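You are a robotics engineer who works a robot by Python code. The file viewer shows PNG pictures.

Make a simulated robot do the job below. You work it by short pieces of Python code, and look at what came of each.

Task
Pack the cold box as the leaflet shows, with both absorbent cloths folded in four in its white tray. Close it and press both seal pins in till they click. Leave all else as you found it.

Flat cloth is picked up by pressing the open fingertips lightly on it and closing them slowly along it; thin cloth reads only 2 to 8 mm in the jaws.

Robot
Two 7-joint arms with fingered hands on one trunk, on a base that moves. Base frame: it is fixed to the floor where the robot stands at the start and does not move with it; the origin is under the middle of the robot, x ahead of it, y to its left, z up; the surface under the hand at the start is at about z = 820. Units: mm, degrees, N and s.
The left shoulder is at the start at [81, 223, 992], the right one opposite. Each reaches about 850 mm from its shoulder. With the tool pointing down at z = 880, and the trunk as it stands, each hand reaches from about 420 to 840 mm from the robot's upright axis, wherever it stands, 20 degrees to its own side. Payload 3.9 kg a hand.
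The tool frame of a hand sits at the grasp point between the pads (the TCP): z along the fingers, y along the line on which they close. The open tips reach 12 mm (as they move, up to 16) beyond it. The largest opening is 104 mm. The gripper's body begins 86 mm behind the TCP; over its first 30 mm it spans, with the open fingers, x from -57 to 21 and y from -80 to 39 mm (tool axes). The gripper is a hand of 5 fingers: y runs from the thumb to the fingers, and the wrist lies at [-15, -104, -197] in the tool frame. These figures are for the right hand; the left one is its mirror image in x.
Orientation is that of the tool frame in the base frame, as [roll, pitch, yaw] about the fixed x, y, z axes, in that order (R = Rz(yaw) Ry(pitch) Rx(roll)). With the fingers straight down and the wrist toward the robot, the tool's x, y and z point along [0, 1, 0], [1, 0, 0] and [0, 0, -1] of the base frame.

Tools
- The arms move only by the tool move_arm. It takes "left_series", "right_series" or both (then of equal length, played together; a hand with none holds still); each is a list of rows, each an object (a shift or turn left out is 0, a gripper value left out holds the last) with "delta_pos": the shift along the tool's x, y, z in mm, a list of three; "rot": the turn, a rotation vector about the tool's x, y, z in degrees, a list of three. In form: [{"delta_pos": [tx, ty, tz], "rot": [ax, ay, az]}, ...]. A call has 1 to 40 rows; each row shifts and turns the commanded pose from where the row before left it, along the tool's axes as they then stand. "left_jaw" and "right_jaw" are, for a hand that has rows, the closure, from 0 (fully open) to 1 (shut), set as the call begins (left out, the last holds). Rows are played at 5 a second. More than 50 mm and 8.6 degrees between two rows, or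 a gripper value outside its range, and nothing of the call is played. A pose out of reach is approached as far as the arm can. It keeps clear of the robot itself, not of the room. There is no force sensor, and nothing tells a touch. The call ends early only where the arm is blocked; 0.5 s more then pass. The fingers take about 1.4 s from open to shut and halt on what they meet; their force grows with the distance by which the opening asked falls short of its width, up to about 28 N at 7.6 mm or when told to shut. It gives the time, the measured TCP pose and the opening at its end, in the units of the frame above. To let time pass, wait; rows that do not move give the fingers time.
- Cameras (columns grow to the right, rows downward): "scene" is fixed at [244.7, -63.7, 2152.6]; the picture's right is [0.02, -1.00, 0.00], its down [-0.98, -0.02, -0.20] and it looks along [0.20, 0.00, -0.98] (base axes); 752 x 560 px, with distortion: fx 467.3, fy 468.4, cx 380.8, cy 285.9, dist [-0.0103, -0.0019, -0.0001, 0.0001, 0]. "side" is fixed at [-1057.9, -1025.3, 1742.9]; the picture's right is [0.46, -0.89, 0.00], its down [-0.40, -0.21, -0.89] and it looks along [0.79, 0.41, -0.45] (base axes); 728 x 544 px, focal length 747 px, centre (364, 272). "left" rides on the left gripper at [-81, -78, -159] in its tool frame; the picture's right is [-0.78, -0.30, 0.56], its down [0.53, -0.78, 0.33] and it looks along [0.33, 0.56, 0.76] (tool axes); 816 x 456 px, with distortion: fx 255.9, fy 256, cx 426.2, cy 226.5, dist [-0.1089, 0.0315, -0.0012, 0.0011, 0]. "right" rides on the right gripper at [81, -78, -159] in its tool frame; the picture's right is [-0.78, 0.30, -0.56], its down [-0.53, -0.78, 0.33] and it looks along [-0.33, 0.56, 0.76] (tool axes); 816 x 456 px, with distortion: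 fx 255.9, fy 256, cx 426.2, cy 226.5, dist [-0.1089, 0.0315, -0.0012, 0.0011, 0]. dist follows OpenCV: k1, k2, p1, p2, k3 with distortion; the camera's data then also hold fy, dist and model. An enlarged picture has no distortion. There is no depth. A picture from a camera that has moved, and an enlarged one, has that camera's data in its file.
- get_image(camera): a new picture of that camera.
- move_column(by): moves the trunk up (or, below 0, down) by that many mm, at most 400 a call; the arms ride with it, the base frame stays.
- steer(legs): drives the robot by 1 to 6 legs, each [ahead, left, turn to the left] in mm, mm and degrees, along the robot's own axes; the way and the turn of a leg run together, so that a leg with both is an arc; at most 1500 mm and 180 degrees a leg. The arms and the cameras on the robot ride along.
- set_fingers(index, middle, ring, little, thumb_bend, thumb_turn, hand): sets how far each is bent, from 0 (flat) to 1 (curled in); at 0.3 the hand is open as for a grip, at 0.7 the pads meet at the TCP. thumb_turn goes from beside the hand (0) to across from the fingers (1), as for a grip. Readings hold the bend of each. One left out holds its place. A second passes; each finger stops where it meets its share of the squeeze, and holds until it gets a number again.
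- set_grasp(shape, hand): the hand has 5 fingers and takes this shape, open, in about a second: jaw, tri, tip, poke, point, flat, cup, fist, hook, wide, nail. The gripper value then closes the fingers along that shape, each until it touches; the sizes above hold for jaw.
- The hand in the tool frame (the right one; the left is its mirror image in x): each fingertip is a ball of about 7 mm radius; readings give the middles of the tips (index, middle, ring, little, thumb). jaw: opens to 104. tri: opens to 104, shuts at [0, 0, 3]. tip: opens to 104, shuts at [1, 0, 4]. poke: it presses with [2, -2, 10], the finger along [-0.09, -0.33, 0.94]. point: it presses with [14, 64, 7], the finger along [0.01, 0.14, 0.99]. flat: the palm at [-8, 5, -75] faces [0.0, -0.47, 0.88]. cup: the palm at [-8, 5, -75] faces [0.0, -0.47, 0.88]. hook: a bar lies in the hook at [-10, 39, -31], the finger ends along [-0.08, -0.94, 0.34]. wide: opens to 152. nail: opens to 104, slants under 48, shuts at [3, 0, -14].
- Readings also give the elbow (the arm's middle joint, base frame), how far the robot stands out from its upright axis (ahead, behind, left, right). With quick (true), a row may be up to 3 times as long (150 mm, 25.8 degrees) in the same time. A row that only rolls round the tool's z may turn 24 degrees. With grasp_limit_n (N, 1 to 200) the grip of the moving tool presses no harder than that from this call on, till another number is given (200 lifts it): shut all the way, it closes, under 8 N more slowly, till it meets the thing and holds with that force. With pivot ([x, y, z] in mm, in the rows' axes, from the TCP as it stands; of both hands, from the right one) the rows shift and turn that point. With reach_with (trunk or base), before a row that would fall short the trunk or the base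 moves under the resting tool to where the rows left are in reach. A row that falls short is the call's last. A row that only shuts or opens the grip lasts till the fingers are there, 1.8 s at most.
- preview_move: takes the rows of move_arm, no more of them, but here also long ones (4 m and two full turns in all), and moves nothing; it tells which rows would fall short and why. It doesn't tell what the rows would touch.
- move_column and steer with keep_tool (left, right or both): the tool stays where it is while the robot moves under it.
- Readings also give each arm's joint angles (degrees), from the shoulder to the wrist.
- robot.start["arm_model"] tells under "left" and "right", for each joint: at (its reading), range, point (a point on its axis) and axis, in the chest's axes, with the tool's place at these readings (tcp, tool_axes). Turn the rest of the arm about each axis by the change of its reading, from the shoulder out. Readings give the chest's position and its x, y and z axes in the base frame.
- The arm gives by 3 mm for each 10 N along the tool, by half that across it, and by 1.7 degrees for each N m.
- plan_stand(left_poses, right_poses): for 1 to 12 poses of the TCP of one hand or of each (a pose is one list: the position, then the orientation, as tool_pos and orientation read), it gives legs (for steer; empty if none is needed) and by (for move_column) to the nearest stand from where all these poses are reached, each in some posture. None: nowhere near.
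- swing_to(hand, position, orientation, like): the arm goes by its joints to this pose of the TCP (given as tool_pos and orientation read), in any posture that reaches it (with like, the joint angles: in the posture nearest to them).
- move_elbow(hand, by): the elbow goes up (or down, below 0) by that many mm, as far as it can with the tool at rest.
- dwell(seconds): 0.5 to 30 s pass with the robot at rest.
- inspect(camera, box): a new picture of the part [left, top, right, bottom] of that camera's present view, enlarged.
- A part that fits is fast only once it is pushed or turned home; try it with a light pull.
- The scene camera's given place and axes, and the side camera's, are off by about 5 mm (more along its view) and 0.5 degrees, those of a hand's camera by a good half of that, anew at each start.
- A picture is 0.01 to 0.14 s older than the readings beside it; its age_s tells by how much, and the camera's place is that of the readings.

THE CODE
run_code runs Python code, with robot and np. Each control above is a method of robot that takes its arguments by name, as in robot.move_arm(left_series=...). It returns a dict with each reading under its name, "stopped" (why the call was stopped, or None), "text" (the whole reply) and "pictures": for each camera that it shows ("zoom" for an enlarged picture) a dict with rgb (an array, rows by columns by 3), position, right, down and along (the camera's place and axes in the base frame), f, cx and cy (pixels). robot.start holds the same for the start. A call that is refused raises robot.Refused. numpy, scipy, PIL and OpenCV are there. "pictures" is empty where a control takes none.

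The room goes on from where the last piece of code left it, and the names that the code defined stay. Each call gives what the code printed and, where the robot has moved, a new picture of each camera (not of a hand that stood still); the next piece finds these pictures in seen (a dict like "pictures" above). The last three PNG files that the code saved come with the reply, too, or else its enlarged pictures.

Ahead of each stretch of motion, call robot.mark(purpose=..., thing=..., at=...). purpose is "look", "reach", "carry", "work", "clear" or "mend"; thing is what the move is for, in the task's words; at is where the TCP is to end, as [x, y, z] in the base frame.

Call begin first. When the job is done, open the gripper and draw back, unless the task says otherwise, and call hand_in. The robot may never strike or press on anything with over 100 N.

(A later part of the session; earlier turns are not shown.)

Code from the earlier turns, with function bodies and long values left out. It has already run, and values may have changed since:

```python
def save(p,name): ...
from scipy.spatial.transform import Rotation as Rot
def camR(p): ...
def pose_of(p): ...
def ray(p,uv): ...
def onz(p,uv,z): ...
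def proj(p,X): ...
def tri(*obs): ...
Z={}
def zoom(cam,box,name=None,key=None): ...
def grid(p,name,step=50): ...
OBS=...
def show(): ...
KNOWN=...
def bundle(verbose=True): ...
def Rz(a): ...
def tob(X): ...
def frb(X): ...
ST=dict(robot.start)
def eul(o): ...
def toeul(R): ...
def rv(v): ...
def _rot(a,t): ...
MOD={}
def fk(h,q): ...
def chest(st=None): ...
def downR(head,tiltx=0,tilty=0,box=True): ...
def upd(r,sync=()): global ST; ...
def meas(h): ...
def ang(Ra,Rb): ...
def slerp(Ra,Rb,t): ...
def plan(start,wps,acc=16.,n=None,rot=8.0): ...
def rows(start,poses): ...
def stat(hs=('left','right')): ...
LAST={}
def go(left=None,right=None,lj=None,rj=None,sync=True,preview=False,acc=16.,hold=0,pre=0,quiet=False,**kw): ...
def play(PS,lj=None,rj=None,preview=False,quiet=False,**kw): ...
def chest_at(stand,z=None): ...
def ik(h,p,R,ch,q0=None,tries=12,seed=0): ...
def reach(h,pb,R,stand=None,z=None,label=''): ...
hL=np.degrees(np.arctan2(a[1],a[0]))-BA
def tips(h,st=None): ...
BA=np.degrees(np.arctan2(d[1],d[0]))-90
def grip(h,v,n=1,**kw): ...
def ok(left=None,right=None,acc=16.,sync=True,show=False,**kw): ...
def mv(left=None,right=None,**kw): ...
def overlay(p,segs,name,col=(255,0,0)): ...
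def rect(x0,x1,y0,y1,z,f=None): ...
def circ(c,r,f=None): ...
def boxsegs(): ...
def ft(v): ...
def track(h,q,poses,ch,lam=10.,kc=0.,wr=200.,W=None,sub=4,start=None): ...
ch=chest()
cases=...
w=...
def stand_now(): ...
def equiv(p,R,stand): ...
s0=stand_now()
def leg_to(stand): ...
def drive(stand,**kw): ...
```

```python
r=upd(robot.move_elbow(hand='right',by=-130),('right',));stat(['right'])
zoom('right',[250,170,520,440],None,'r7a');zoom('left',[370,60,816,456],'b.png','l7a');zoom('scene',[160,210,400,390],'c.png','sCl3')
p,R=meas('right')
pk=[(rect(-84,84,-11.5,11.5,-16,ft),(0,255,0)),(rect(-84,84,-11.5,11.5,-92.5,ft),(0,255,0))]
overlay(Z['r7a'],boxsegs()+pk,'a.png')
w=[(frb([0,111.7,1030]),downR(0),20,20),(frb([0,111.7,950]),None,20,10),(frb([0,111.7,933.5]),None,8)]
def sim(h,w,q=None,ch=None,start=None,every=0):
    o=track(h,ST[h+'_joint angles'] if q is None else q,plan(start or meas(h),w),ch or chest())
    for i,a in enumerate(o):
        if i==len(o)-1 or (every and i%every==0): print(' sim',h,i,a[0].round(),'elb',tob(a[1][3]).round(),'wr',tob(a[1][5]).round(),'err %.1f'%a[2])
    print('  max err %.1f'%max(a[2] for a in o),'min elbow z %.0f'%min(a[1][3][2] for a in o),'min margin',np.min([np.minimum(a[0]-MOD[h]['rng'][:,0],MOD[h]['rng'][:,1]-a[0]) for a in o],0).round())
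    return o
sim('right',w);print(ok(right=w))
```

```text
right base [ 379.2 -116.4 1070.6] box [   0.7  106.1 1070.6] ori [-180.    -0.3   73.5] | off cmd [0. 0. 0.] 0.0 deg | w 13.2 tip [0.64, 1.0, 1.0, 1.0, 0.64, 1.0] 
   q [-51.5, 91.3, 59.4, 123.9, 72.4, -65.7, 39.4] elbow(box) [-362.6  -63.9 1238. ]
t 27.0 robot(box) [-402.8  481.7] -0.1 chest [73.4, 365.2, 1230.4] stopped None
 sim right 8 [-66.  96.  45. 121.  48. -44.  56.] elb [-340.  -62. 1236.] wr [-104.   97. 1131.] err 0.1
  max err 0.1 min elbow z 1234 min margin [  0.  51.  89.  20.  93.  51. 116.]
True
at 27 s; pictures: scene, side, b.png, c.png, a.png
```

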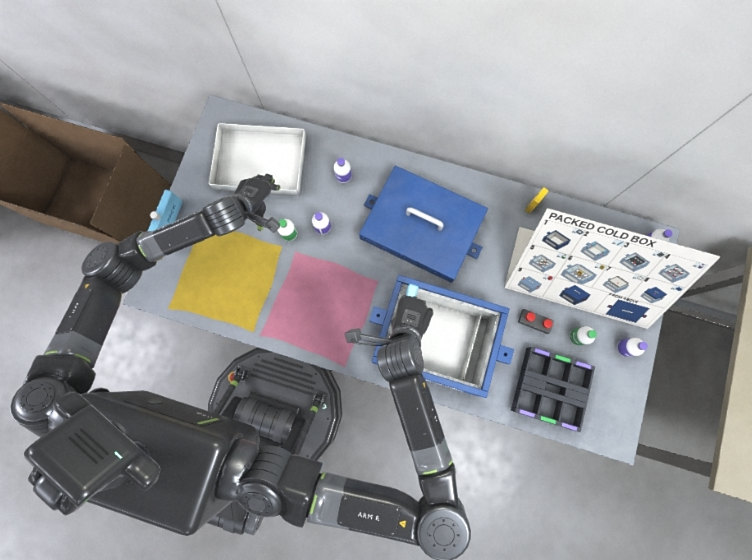

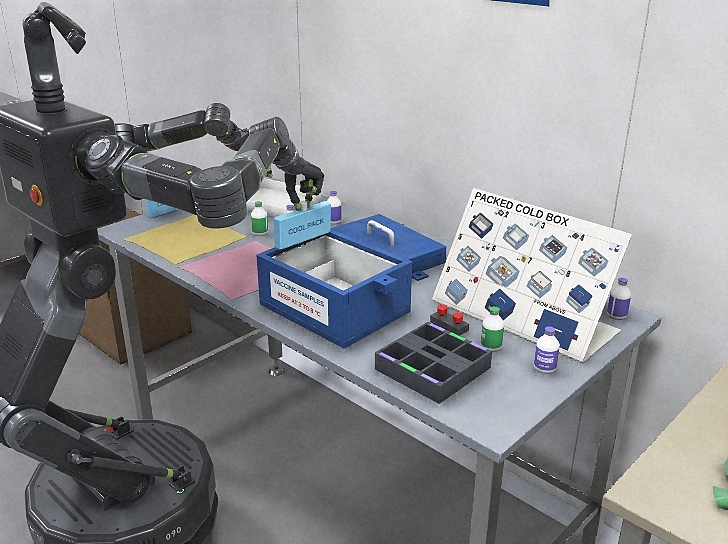

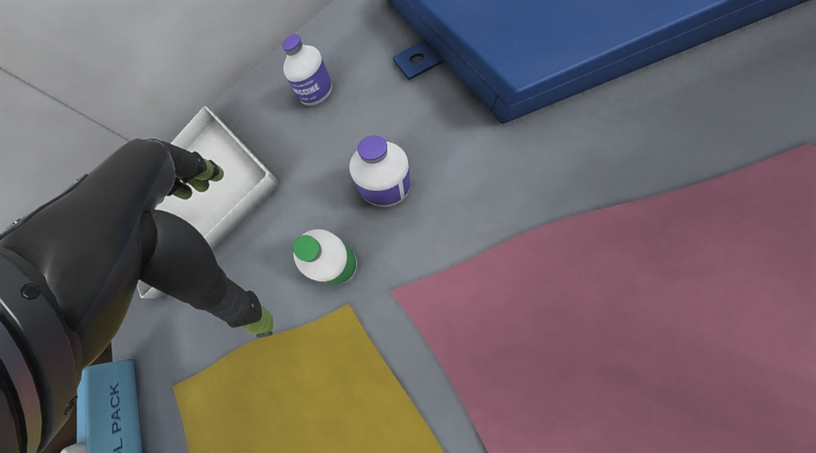

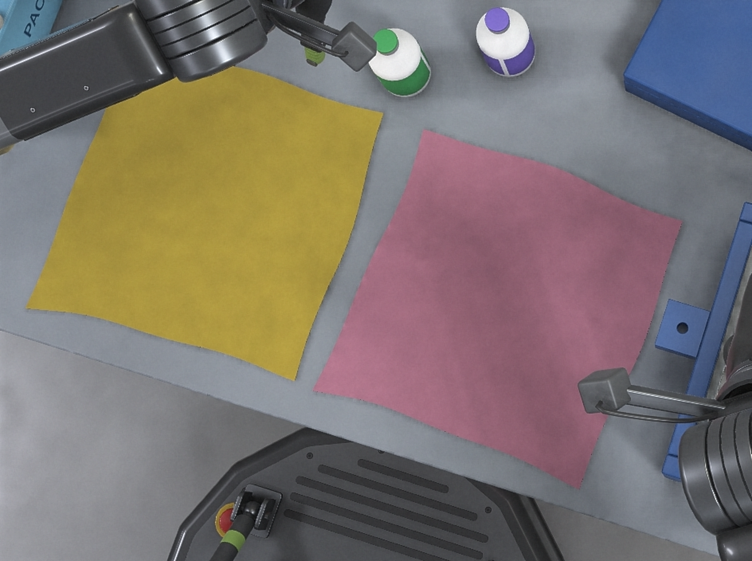

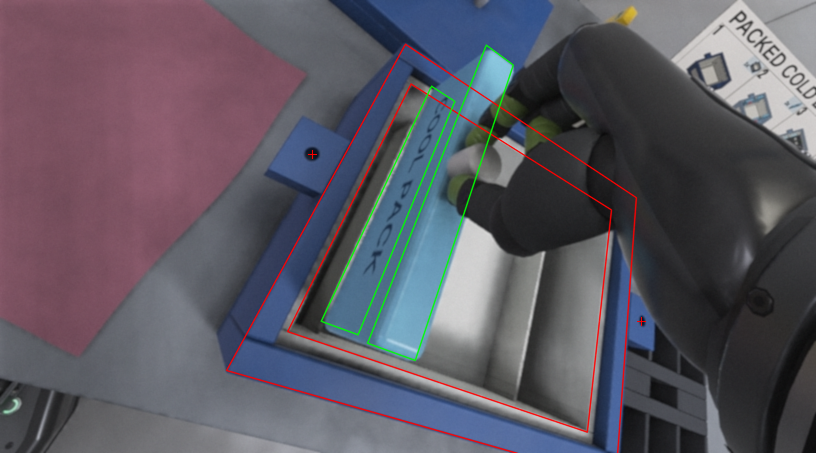

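```python
OBS['gL'].append(('l7a',(307,248)));OBS['pL2'].append(('l7a',(372.5,148)));OBS['pL1'].append(('l7a',(291.5,42)));OBS['yFR'].append(('l7a',(350,304)));OBS['pinkFL'].append(('l7a',(391,291)))
OBS['lidHL'].append(('l7a',(417,59)));OBS['lidNL'].append(('l7a',(508,98)));OBS['trayFR'].append(('l7a',(206,106)));OBS['pL2'].append(('sCl3',(497,20)));OBS['earL'].append(('r7a',(312,154)))
P=bundle()
BC=(P['earL']+P['earR'])/2; d=P['earL']-P['earR']; BA=np.degrees(np.arctan2(d[1],d[0]))-90;print(BC,BA,tob(P['packL']))
r=upd(robot.set_grasp(shape='tip',hand='left'))
w=[(frb([0,111.7,1030]),downR(0),20,20),(frb([0,111.7,950]),None,20,10),(frb([0,111.7,933.5]),None,8)]
pl=P['packL']
robot.mark(purpose='carry',thing='right cool pack into the left slot; left hand to the left cool pack',at=frb([0,112,934]).round().tolist())
r=mv(right=w,left=[([pl[0],pl[1],960],downR(hL),45)],lj=0.5)
zoom('right',[250,170,520,440],'a.png','r8a');zoom('side',[245,185,425,320],'b.png','d8a');zoom('left',[320,190,540,410],'c.png','l8a')
print(proj(Z['l8a'],pl),proj(Z['l8a'],tips('left')[[0,4]]))
```

```text
[[-0.05  0.57 -0.02  1.89 -1.57 -1.72]
 [-0.2   0.08 -0.32 -4.01 -0.13  2.81]
 [ 0.19  0.05  0.05 -4.07 -0.05 -6.58]
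 [-0.21 -0.01  0.27  1.27 -2.12 -4.62]]
big: [('bFL', 'rbox', [2.5, 0.1]), ('lidNL', 'rLid', [0.0, 2.8]), ('lidNL', 'l7a', [1.9, -1.7]), ('thb', 'dL1', [2.4, -1.0]), ('i2', 's2a', [-0.0, -2.7]), ('i2', 'r2a', [-3.0, 1.1]), ('t2', 'd2a', [0.7, -4.8]), ('t2', 's2a', [3.1, 2.7]), ('t2', 'r2a', [0.3, 3.9])]
[ 349.2 -218.1  962.6] -16.09929264426546 [ 88.  843.7 922. ]
left base [666.9 569.1 960.7] box [ 86.9 844.4 960.7] ori [-179.9   -0.1   73.8] | off cmd [-0.9  1.   0.7] 0.3 deg | w 51.7 tip [0.5, 0.93, 0.95, 0.96, 0.5, 1.0] 
   q [44.9, 67.7, -47.1, 107.2, 53.5, -63.6, 37.0] elbow(box) [-281.4 1006.6 1142. ]
right base [ 379.5 -109.4  935.5] box [ -1.1 112.9 935.5] ori [179.8   0.1  74. ] | off cmd [-0.7  1.4  2. ] 0.2 deg | w 13.2 tip [0.64, 1.0, 1.0, 1.0, 0.64, 1.0] 
   q [-49.2, 97.9, 26.5, 122.0, 47.2, -42.1, 59.2] elbow(box) [-335.7  -60.3 1252. ]
t 30.6 robot(box) [-402.9  481.8] -0.1 chest [72.6, 367.8, 1230.6] stopped None
[[461.6 174. ]] [[401.2  95.4]
 [447.6 242.6]]
at 31 s; pictures: scene, right, left, side, a.png, b.png, c.png
```

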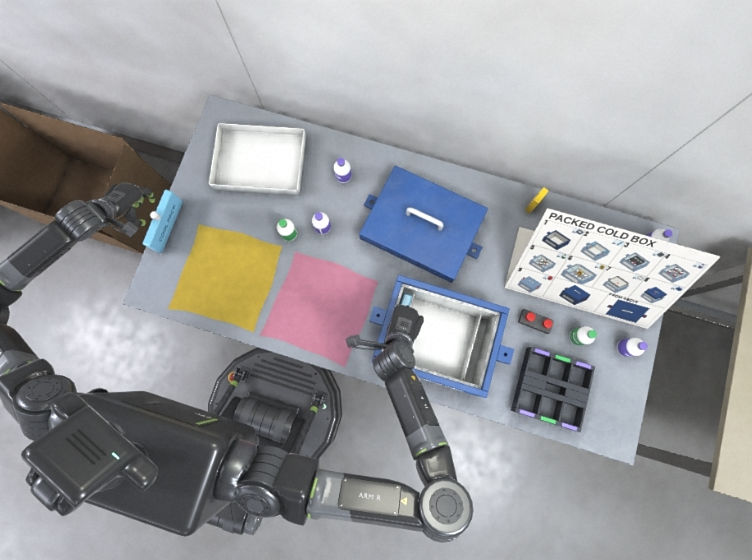

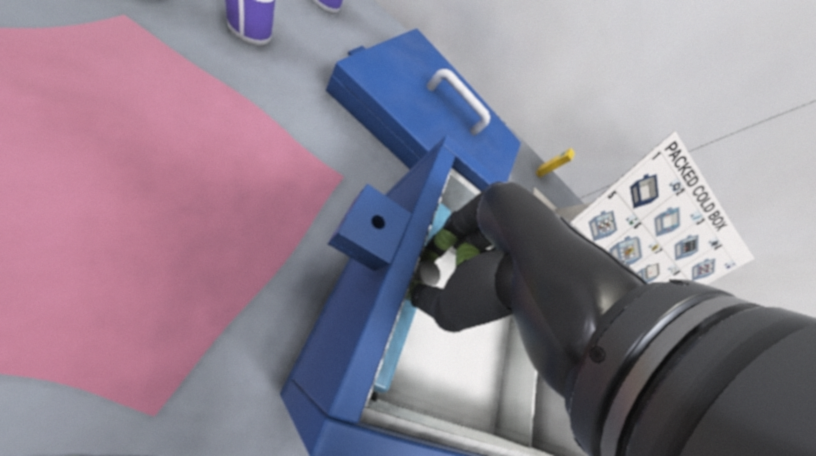

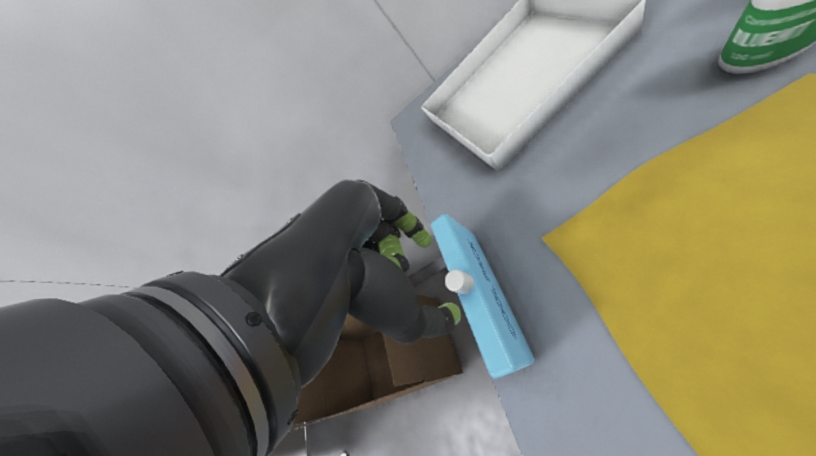

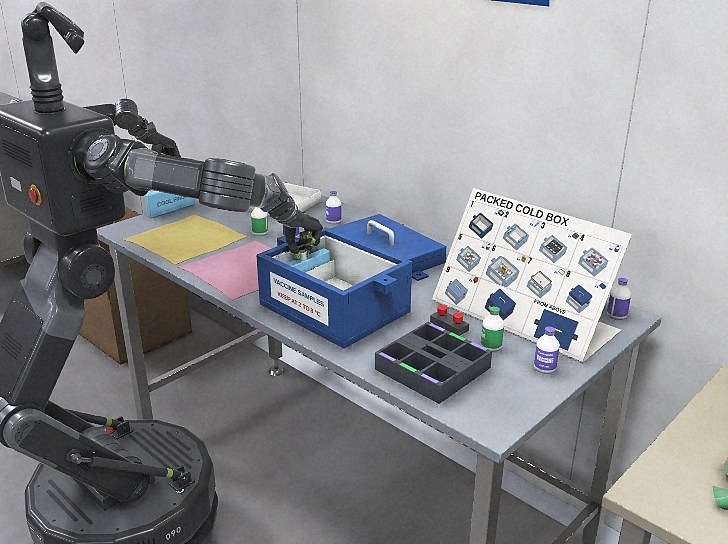

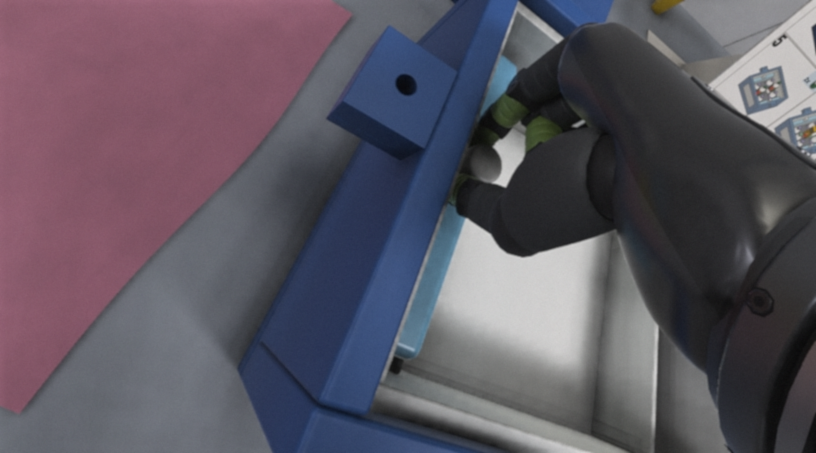

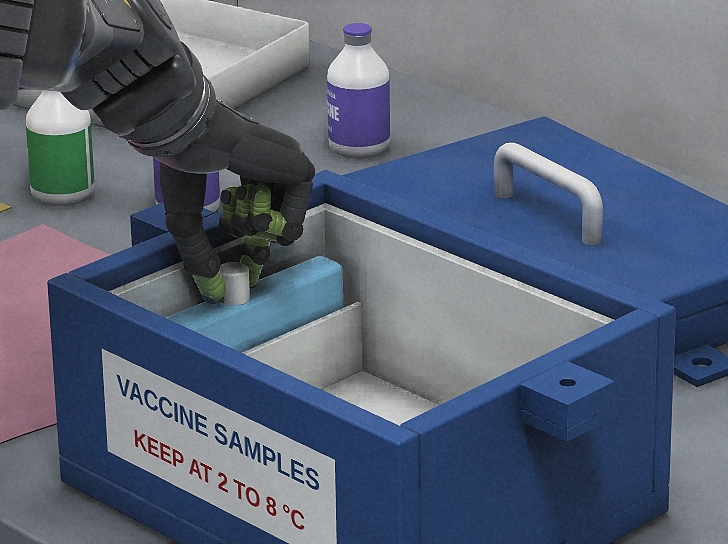

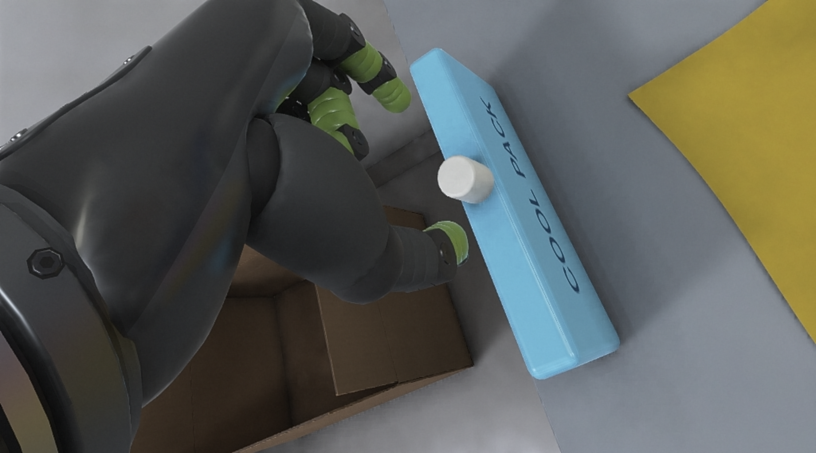

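```python
T8=tips('left')
OBS['packL'].append(('l8a',(458,177)));OBS['earL'].append(('r8a',(406,84)))
KNOWN['i8']=(T8[0],[('l8a',(393.5,96.5))]);KNOWN['t8']=(T8[4],[('l8a',(449,240))])
P=bundle();BC=(P['earL']+P['earR'])/2; d=P['earL']-P['earR']; BA=np.degrees(np.arctan2(d[1],d[0]))-90;print(BC,BA,tob(P['packL']),P['packL'])
pl=P['packL']+Rz(BA)@[0,0.4,0]
robot.mark(purpose='clear',thing='right cool pack; left hand reaches the left cool pack',at=frb([0,105,1030]).round().tolist())
grip('right',0.62)
r=mv(right=[(frb([0,110,965]),downR(0),16,15),(frb([0,100,1030]),None,35)],left=[([pl[0],pl[1],935],downR(hL),20,10),([pl[0],pl[1],914],None,12)])
zoom('left',[340,190,520,370],'a.png','l9a');zoom('scene',[110,175,200,242],'b.png','s9a');zoom('scene',[360,268,530,400],'c.png','s9b')
```

```text
[[-0.    0.58 -0.02  2.05 -2.55 -1.02]
 [-0.2   0.09 -0.32 -4.08 -0.35  2.95]
 [ 0.19  0.01  0.05 -3.73  0.   -6.36]
 [-0.18 -0.01  0.29  1.21 -1.75 -4.57]]
big: [('bFL', 'rbox', [2.6, 0.1]), ('lidNL', 'rLid', [0.1, 3.1]), ('lidNL', 'l7a', [2.0, -1.7]), ('thb', 'dL1', [2.6, -1.2]), ('i2', 's2a', [-0.1, -3.0]), ('i2', 'r2a', [-2.8, 0.5]), ('t2', 'd2a', [0.6, -5.1]), ('t2', 's2a', [3.0, 2.4]), ('t2', 'r2a', [0.6, 3.3]), ('i8', 'l8a', [7.3, -1.2]), ('t8', 'l8a', [-1.9, 2.8])]
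[ 349.2 -218.1  962.7] -16.12505026060171 [ 87.9 845.8 921. ] [668.6 570.  921. ]
right w 40.3 [0.55, 0.93, 0.95, 0.96, 0.54, 1.0] [[0.4, 27.9, 3.3], [-9.3, -3.7, -47.6], [-24.4, -6.2, -55.9], [-36.4, -8.2, -61.8], [1.1, -28.4, 2.6]] pos [380.7, -110.5, 934.2] None t 33.6
left base [668.7 570.  913.8] box [ 88.  845.8 913.8] ori [-179.9   -0.1   73.9] | off cmd [ 0.  -0.4 -0.2] 0.2 deg | w 51.7 tip [0.5, 0.93, 0.95, 0.96, 0.5, 1.0] 
   q [40.3, 65.9, -48.7, 104.2, 49.0, -57.8, 38.0] elbow(box) [-283.6 1001.8 1126. ]
right base [ 376.6 -122.3 1029.2] box [  -0.3   99.7 1029.2] ori [179.9   0.1  74. ] | off cmd [-0.4 -0.2 -0.8] 0.2 deg | w 39.8 tip [0.54, 0.93, 0.95, 0.96, 0.54, 1.0] 
   q [-32.7, 90.0, 32.5, 123.4, 66.8, -59.2, 39.6] elbow(box) [-368.7  -64.8 1230. ]
t 35.3 robot(box) [-403.1  481.6] -0.1 chest [72.6, 367.7, 1230.6] stopped None
at 35 s; pictures: scene, right, left, side, a.png, b.png, c.png
```

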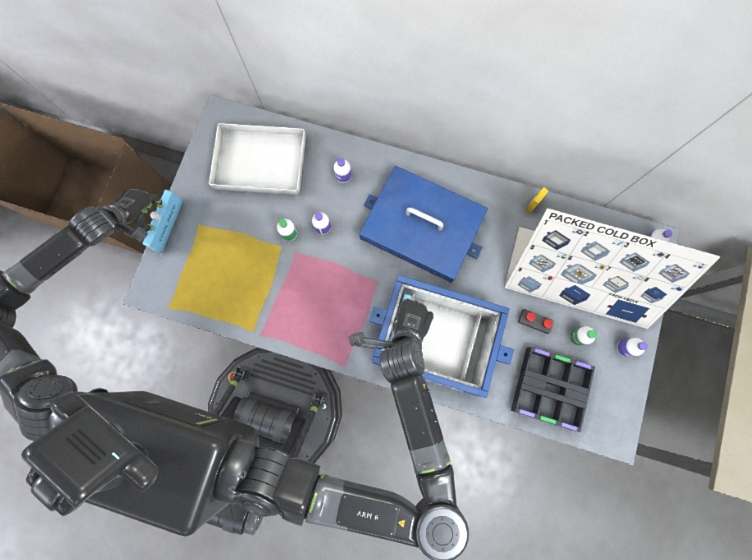

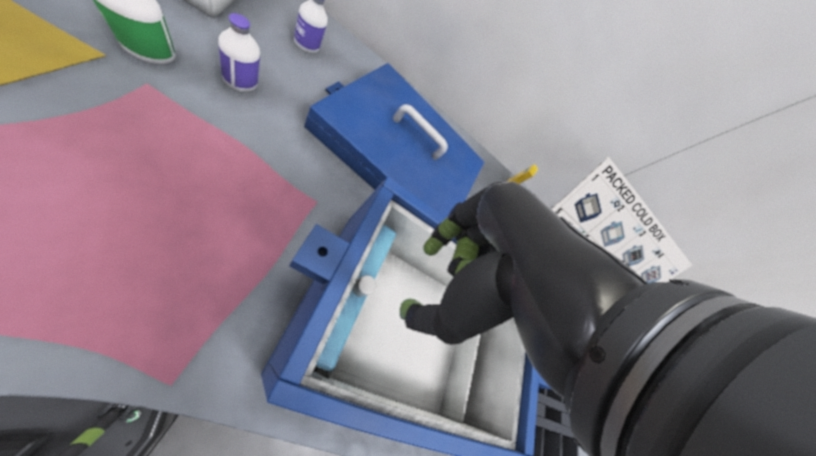

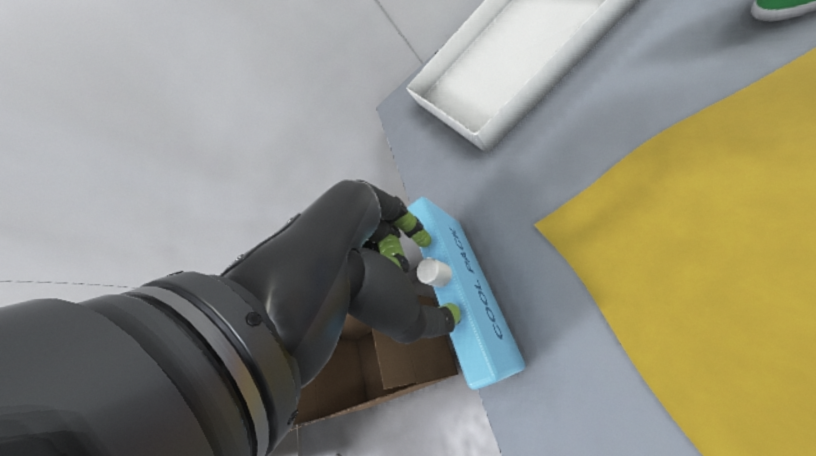

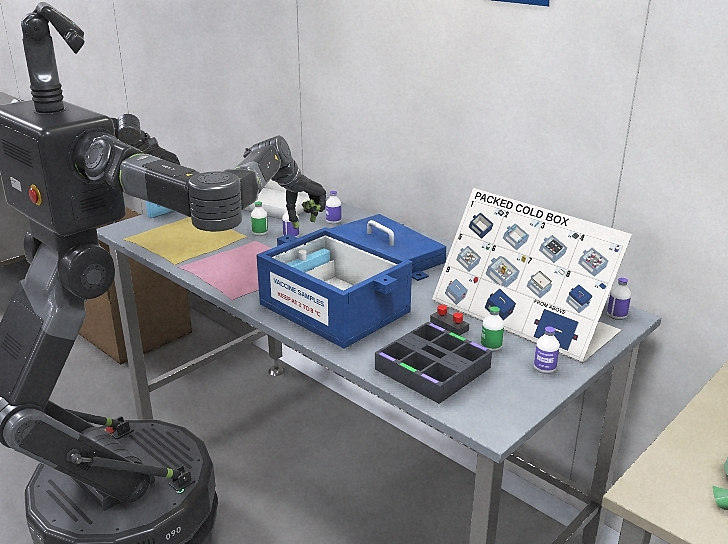

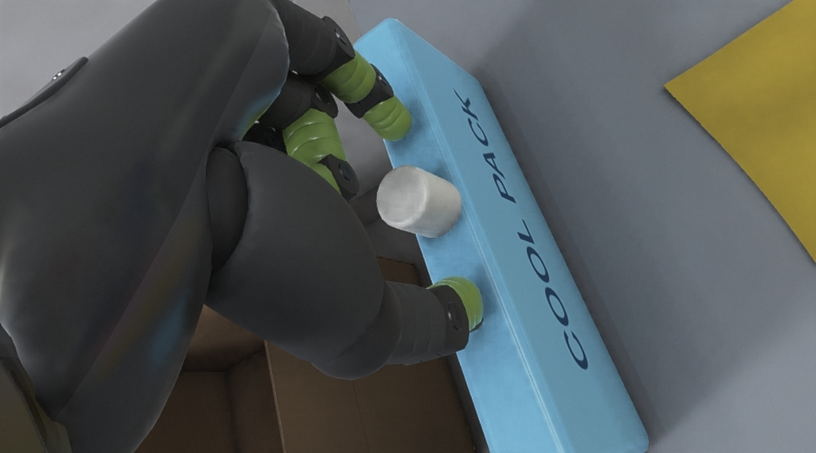

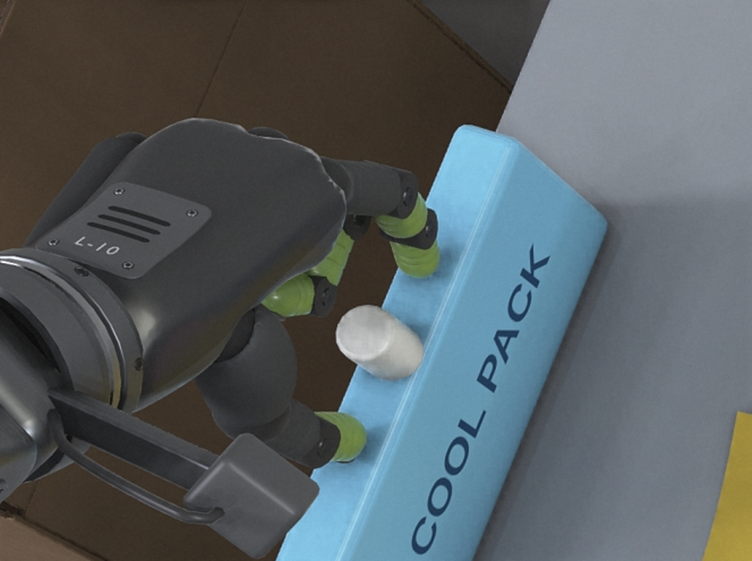

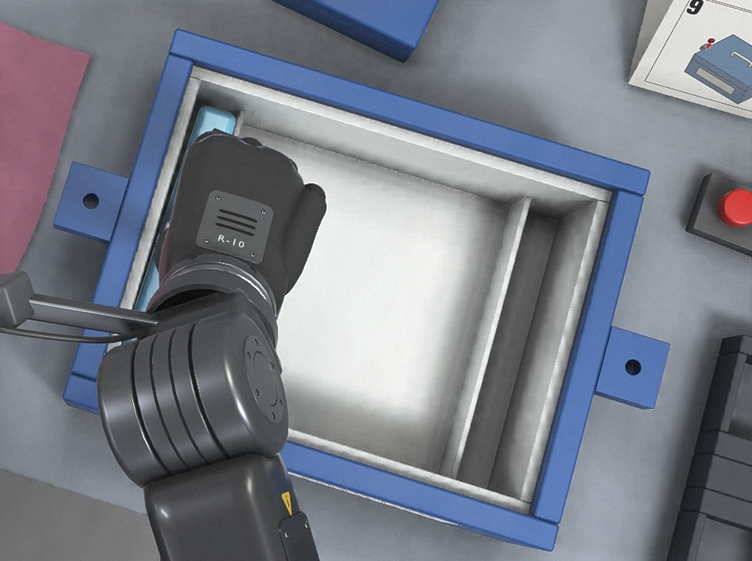

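```python
robot.mark(purpose='reach',thing='left cool pack',at=P['packL'].round().tolist())
grip('left',1)
S1=(-470,-70,0)
pL,RL=equiv(frb([0,-112,1080]),downR(0),S1); pR_,RR_=equiv(frb([-38,-343,1020]),downR(0),S1)
print(tob(pL),tob(pR_))
wl=[(frb([88,846,1010]),None,30,60),(frb([85,700,1080]),downR(0),48,100),(pL,RL,48)]
oL=sim('left',wl,every=4)
o=sim('left',[(frb([0,-112,934]),downR(0),20)],q=oL[-1][0],ch=chest_at(S1),start=(frb([0,-112,1080]),downR(0)))
sols=ik('right',pR_,RR_,chest(),tries=30)
for q,pts in sorted(sols,key=lambda a:a[1][3][2]): print(q.round(),tob(pts[3]).round())
```

```text
left w 13.0 [0.65, 1.0, 1.0, 1.0, 0.64, 1.0] [[-1.4, 13.3, 4.0], [9.3, -2.9, -58.2], [25.1, -5.4, -64.8], [36.6, -5.6, -69.6], [-0.4, -14.0, 2.7]] pos [668.7, 570.6, 913.8] None t 38.5
[  66.8  439.  1080. ] [  28.5  208.  1020. ]
 sim left 0 [ 41.  66. -48. 105.  50. -59.  38.] elb [-284. 1004. 1128.] wr [ -17.  861. 1121.] err 0.1
 sim left 4 [ 56.  61. -46. 112.  55. -80.  41.] elb [-241.  990. 1143.] wr [ -18.  806. 1234.] err 0.1
 sim left 8 [  69.   33.  -55.  114.   46. -103.   60.] elb [-121.  875. 1138.] wr [ -26.  624. 1277.] err 0.1
 sim left 12 [  74.    7.  -64.  101.   38. -109.   71.] elb [ -73.  735. 1148.] wr [ -37.  463. 1277.] err 0.1
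 sim left 13 [  75.    6.  -64.   99.   38. -109.   71.] elb [ -72.  727. 1149.] wr [ -38.  454. 1277.] err 0.0
  max err 0.2 min elbow z 1128 min margin [ 95.  29.  83.  29. 108.   6. 101.]
 sim left 8 [ 61.  10. -75.  97.  26. -94.  75.] elb [-172.  193. 1077.] wr [-104.  -97. 1131.] err 0.0
  max err 0.0 min elbow z 1077 min margin [ 97.  30.  72.  44. 127.   8.  97.]
[  27.   17.    5.  126.   20. -115.    7.] [-234.  165.  960.]
[  27.   20.    3.  126.   22. -114.   10.] [-237.  151.  964.]
[  27.   21.    3.  126.   23. -114.   11.] [-238.  148.  965.]
[  27.   32.   -4.  126.   32. -108.   23.] [-250.   91.  991.]
[  38.  -20.   30.  126.  -20. -115.  -39.] [-186.  367.  995.]
[  38.  -20.   30.  126.  -20. -115.  -40.] [-186.  368.  995.]
[  38.  -20.   30.  126.  -20. -115.  -40.] [-186.  368.  996.]
[  38.  -21.   30.  126.  -20. -115.  -40.] [-186.  370.  997.]
[  27.   35.   -6.  126.   35. -106.   25.] [-252.   77. 1000.]
[  39.  -22.   31.  126.  -21. -114.  -42.] [-184.  377. 1002.]
[  39.  -22.   31.  126.  -22. -114.  -42.] [-184.  377. 1002.]
[  39.  -22.   32.  126.  -22. -114.  -42.] [-184.  379. 1003.]
[  40.  -23.   32.  126.  -23. -114.  -43.] [-183.  382. 1006.]
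[  40.  -23.   32.  126.  -23. -114.  -43.] [-183.  382. 1006.]
[  27.   37.   -8.  126.   36. -105.   27.] [-254.   69. 1006.]
[  27.   37.   -8.  126.   36. -105.   27.] [-254.   69. 1006.]
[  27.   38.   -8.  126.   36. -104.   28.] [-255.   65. 1009.]
[  28.   40.  -10.  126.   38. -103.   30.] [-257.   54. 1018.]
[  28.   42.  -11.  126.   39. -102.   31.] [-257.   50. 1021.]
[  29.   43.  -12.  126.   40. -101.   32.] [-258.   45. 1026.]
[  29.   43.  -12.  126.   40. -101.   32.] [-259.   43. 1028.]
[  29.   43.  -12.  126.   40. -101.   33.] [-259.   43. 1028.]
[ 31.  49. -17. 126.  43. -97.  37.] [-262.   23. 1050.]
[ 33.  53. -21. 126.  45. -94.  40.] [-265.    8. 1069.]
[ 34.  54. -22. 126.  46. -93.  41.] [-265.    5. 1074.]
[ 37.  57. -28. 126.  48. -90.  44.] [-267.   -7. 1094.]
[ 40.  61. -33. 126.  50. -87.  47.] [-268.  -16. 1112.]
[ 44.  63. -39. 126.  51. -84.  49.] [-269.  -23. 1129.]
[ 51.  66. -47. 126.  52. -80.  52.] [-270.  -30. 1150.]
[ 55.  68. -52. 126.  53. -78.  53.] [-270.  -33. 1162.]
at 38 s; pictures: scene, left, side
```

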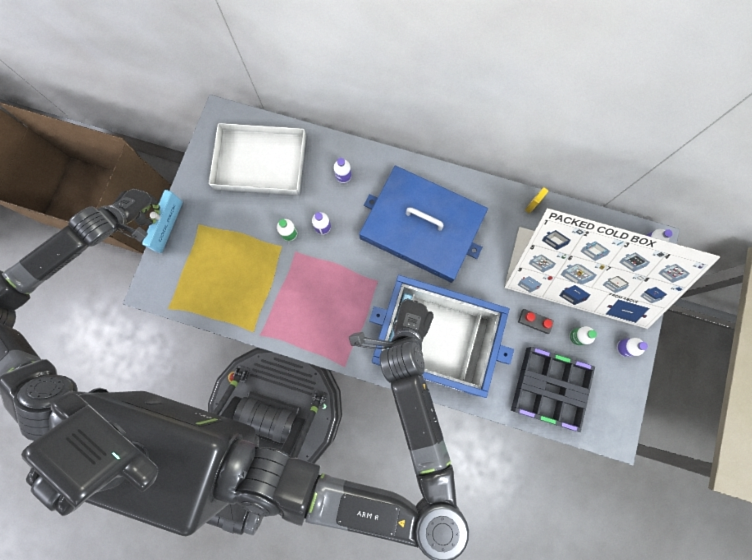

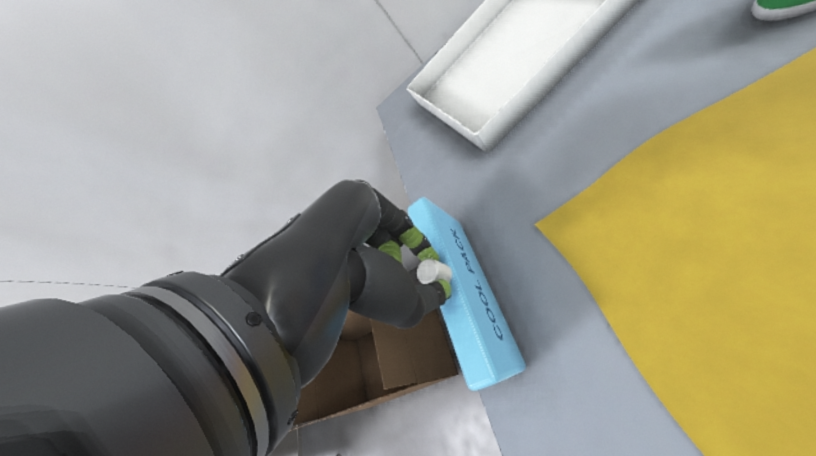

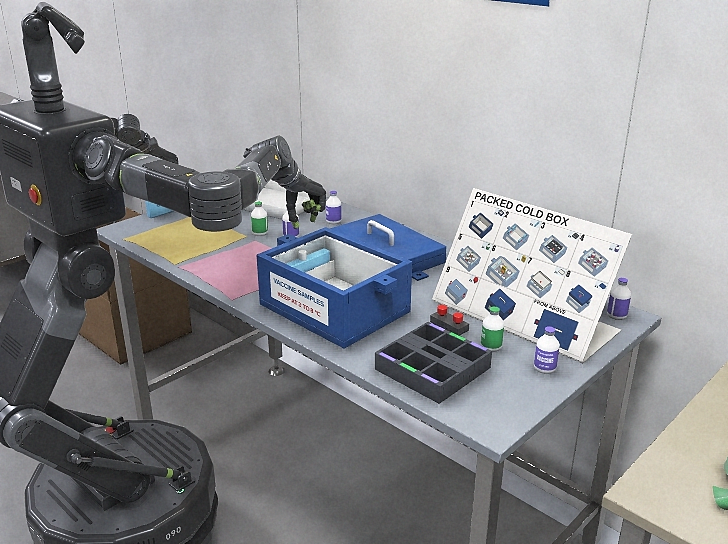

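```python
pR_,RR_=equiv(frb([-38,-385,1030]),downR(0),S1)
sols=ik('right',pR_,RR_,chest(),tries=30)
qs=min([s for s in sols if s[0][1]<90],key=lambda a:abs(a[1][3][2]-1075))[0];print(qs.round())
q0=np.array(ST['right_joint angles']);cp,cR=chest()
for t in np.linspace(0,1,6):
    p,R,pts,_=fk('right',q0+(qs-q0)*t);print(tob(cp+cR@p).round(),tob(cp+cR@pts[3]).round(),round(ang(cR@R,RR_),1))
o=sim('right',[(frb([-38,-343,1000]),downR(0)),(frb([-38,-343,855]),None),(frb([-38,-343,1020]),None),(frb([0,0,1020]),None),(frb([0,0,875]),None)],q=qs,ch=chest_at(S1),start=(frb([-38,-385,1030]),downR(0)),every=5)
```

```text
[ 29.  57. -13. 123.  50. -91.  35.]
[  -2.  101. 1031.] [-371.  -63. 1231.] 0.4
[ -10.   81. 1026.] [-384.  -62. 1197.] 4.1
[ -11.   80. 1018.] [-382.  -55. 1159.] 6.2
[  -4.   96. 1013.] [-364.  -44. 1123.] 6.2
[  11.  127. 1016.] [-331.  -28. 1095.] 4.1
[  28.  166. 1030.] [-288.   -8. 1080.] 0.0
 sim right 0 [ 29.  55. -16. 124.  48. -91.  36.] elb [-349. -557. 1073.] wr [-143. -392. 1222.] err 0.0
 sim right 5 [ 16.  49. -25. 120.  30. -76.  39.] elb [-380. -533. 1023.] wr [-142. -358. 1092.] err 0.0
 sim right 10 [  43.   34.  -35.  124.   33. -106.   47.] elb [-258. -465. 1039.] wr [-131. -255. 1217.] err 0.0
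 sim right 15 [  56.    2.  -54.  101.   17. -110.   58.] elb [-182. -284. 1055.] wr [-107.  -39. 1217.] err 0.2
 sim right 20 [ 45.   2. -64.  89.   8. -91.  64.] elb [-223. -285. 1003.] wr [-104.  -15. 1072.] err 0.0
  max err 0.2 min elbow z 1003 min margin [ 82.  22.  83.  18. 116.   4. 108.]
at 38 s; pictures: none, as the robot has not moved
```

```python
robot.mark(purpose='carry',thing='left cool pack',at=frb([0,-112,934]).round().tolist())
r=mv(left=wl,acc=12)
r=upd(robot.swing_to(hand='right',position=pR_.tolist(),orientation=toeul(RR_).tolist(),like=qs.tolist()),('right',));stat(['right'])
if r['stopped'] is None and meas('right')[0][2]>1015 and ST['left_grip_width']>10:
    r=drive(S1)
    zoom('left',[330,170,620,456],None,'l10a');zoom('side',[245,185,425,320],None,'d10a')
    p,R=meas('left')
    pk=[(rect(-84,84,-12.5,10.5,-16,ft),(0,255,0)),(rect(-84,84,-12.5,10.5,-92.5,ft),(0,255,0))]
    overlay(Z['l10a'],boxsegs()+pk,'a.png');overlay(Z['d10a'],boxsegs()+pk,'b.png')
```

```text
left base [ 537.2  184.6 1081.5] box [  68.7  439.1 1081.5] ori [179.9   0.3  73.9] | off cmd [ 1.9 -0.4  1.5] 0.3 deg | w 13.0 tip [0.65, 1.0, 1.0, 1.0, 0.64, 1.0] 
   q [83.7, 10.2, -73.6, 100.3, 47.9, -101.6, 79.3] elbow(box) [ -64.4  747.6 1197. ]
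t 42.5 robot(box) [-403.1  481.6] -0.1 chest [73.1, 365.1, 1230.2] stopped None
right base [ 423.2  -67.  1029.9] box [  29.1  165.7 1029.9] ori [-179.9    0.1   73.8] | off cmd [0. 0. 0.] 0.0 deg | w 39.8 tip [0.54, 0.93, 0.95, 0.96, 0.54, 1.0] 
   q [29.0, 57.0, -13.7, 124.2, 50.4, -91.4, 35.3] elbow(box) [-284.8   -9.4 1080. ]
t 46.0 robot(box) [-403.1  481.6] -0.1 chest [73.6, 365.5, 1230.9] stopped None
leg [-66.5, -551.6, 0.1]
{}
left base [ 317.2 -324.2 1081.8] box [  -1.3 -110.8 1081.8] ori [-180.     0.4   73.2] | off cmd [0. 0. 0.] 0.0 deg | w 13.0 tip [0.65, 1.0, 1.0, 1.0, 0.64, 1.0] 
   q [83.6, 10.4, -73.5, 100.6, 47.9, -101.7, 79.3] elbow(box) [-131.5  198.4 1197. ]
right base [ 199.1 -574.8 1030.7] box [ -45.1 -384.3 1030.7] ori [-179.9    0.1   73.1] | off cmd [0. 0. 0.] 0.0 deg | w 39.8 tip [0.54, 0.93, 0.95, 0.96, 0.54, 1.0] 
   q [29.0, 57.0, -13.7, 124.5, 50.3, -91.5, 35.5] elbow(box) [-360.4 -557.9 1080. ]
t 49.7 robot(box) [-472.9  -55.8] -0.8 chest [-144.6, -139.1, 1230.9] stopped None
at 50 s; pictures: scene, right, left, side, a.png, b.png
```

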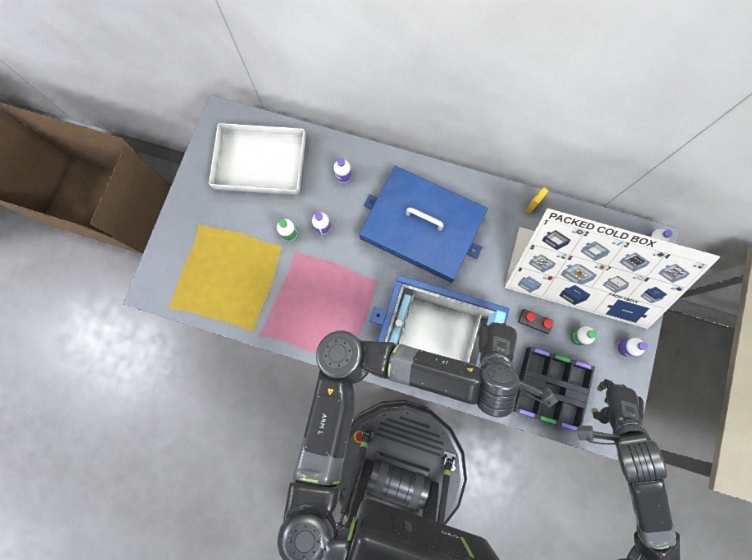

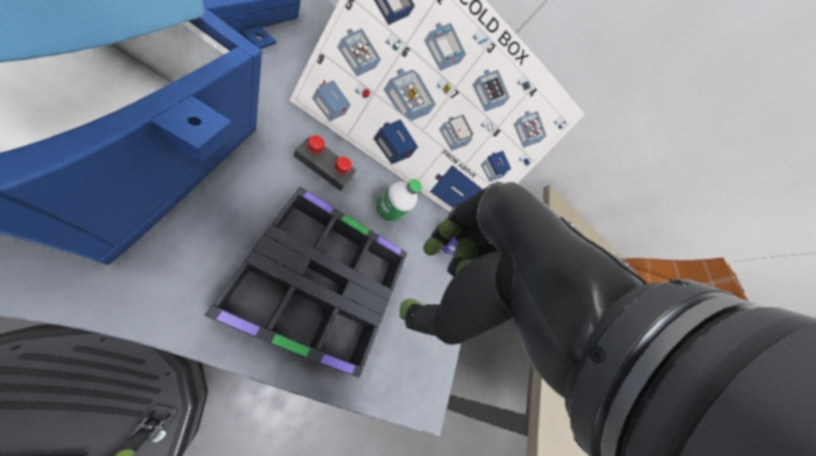

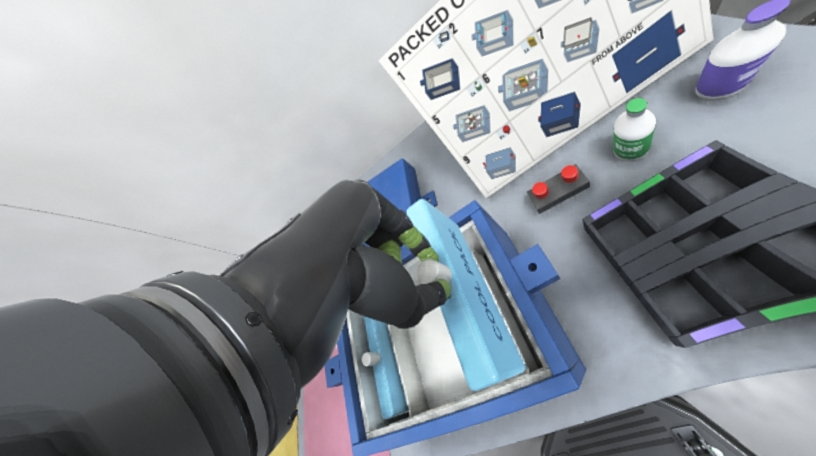

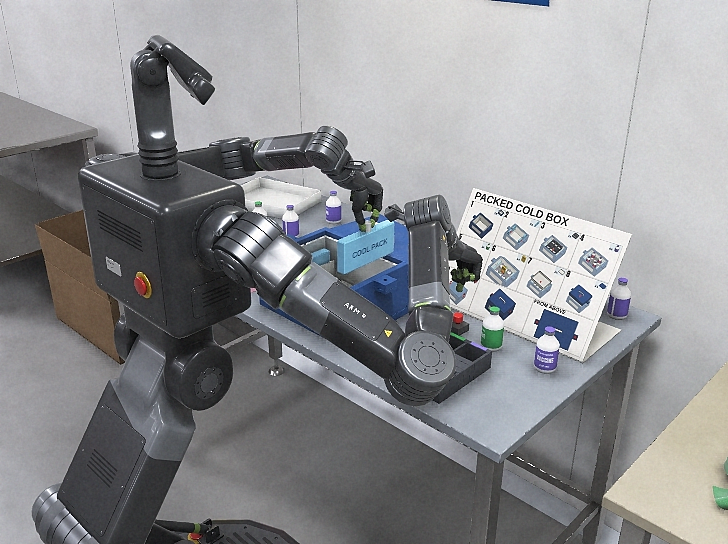

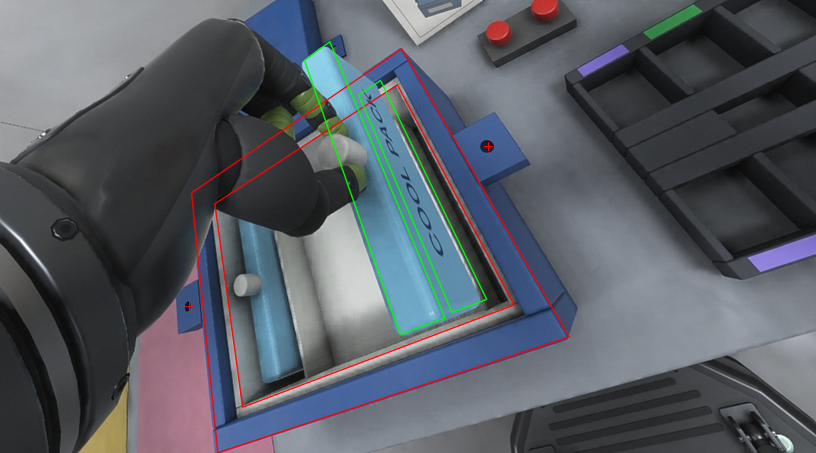

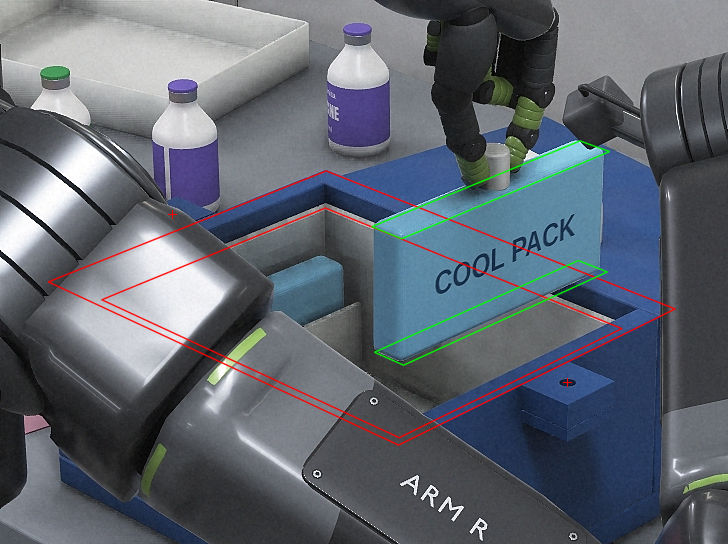

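```python
zoom('right',[190,120,450,390],'c.png','r10a');zoom('left',[510,80,816,360],'b.png','l10b')
w=[(frb([0,-111.5,1030]),downR(0),25,20),(frb([0,-111.5,950]),None,20,10),(frb([0,-111.5,933.5]),None,8)]
r=mv(left=w)
zoom('left',[330,170,620,456],'a.png','l11a')
```

```text
left base [ 317.3 -327.   935.9] box [  -0.4 -113.5  935.9] ori [179.9   0.2  73.8] | off cmd [-0.9 -1.8  2.4] 0.2 deg | w 13.0 tip [0.65, 1.0, 1.0, 1.0, 0.64, 1.0] 
   q [73.5, 11.7, -88.1, 97.7, 36.2, -88.0, 86.9] elbow(box) [-143.9  205.2 1136. ]
t 51.9 robot(box) [-472.9  -55.8] -0.8 chest [-146.0, -140.2, 1230.7] stopped None
at 52 s; pictures: scene, left, side, c.png, b.png, a.png
```

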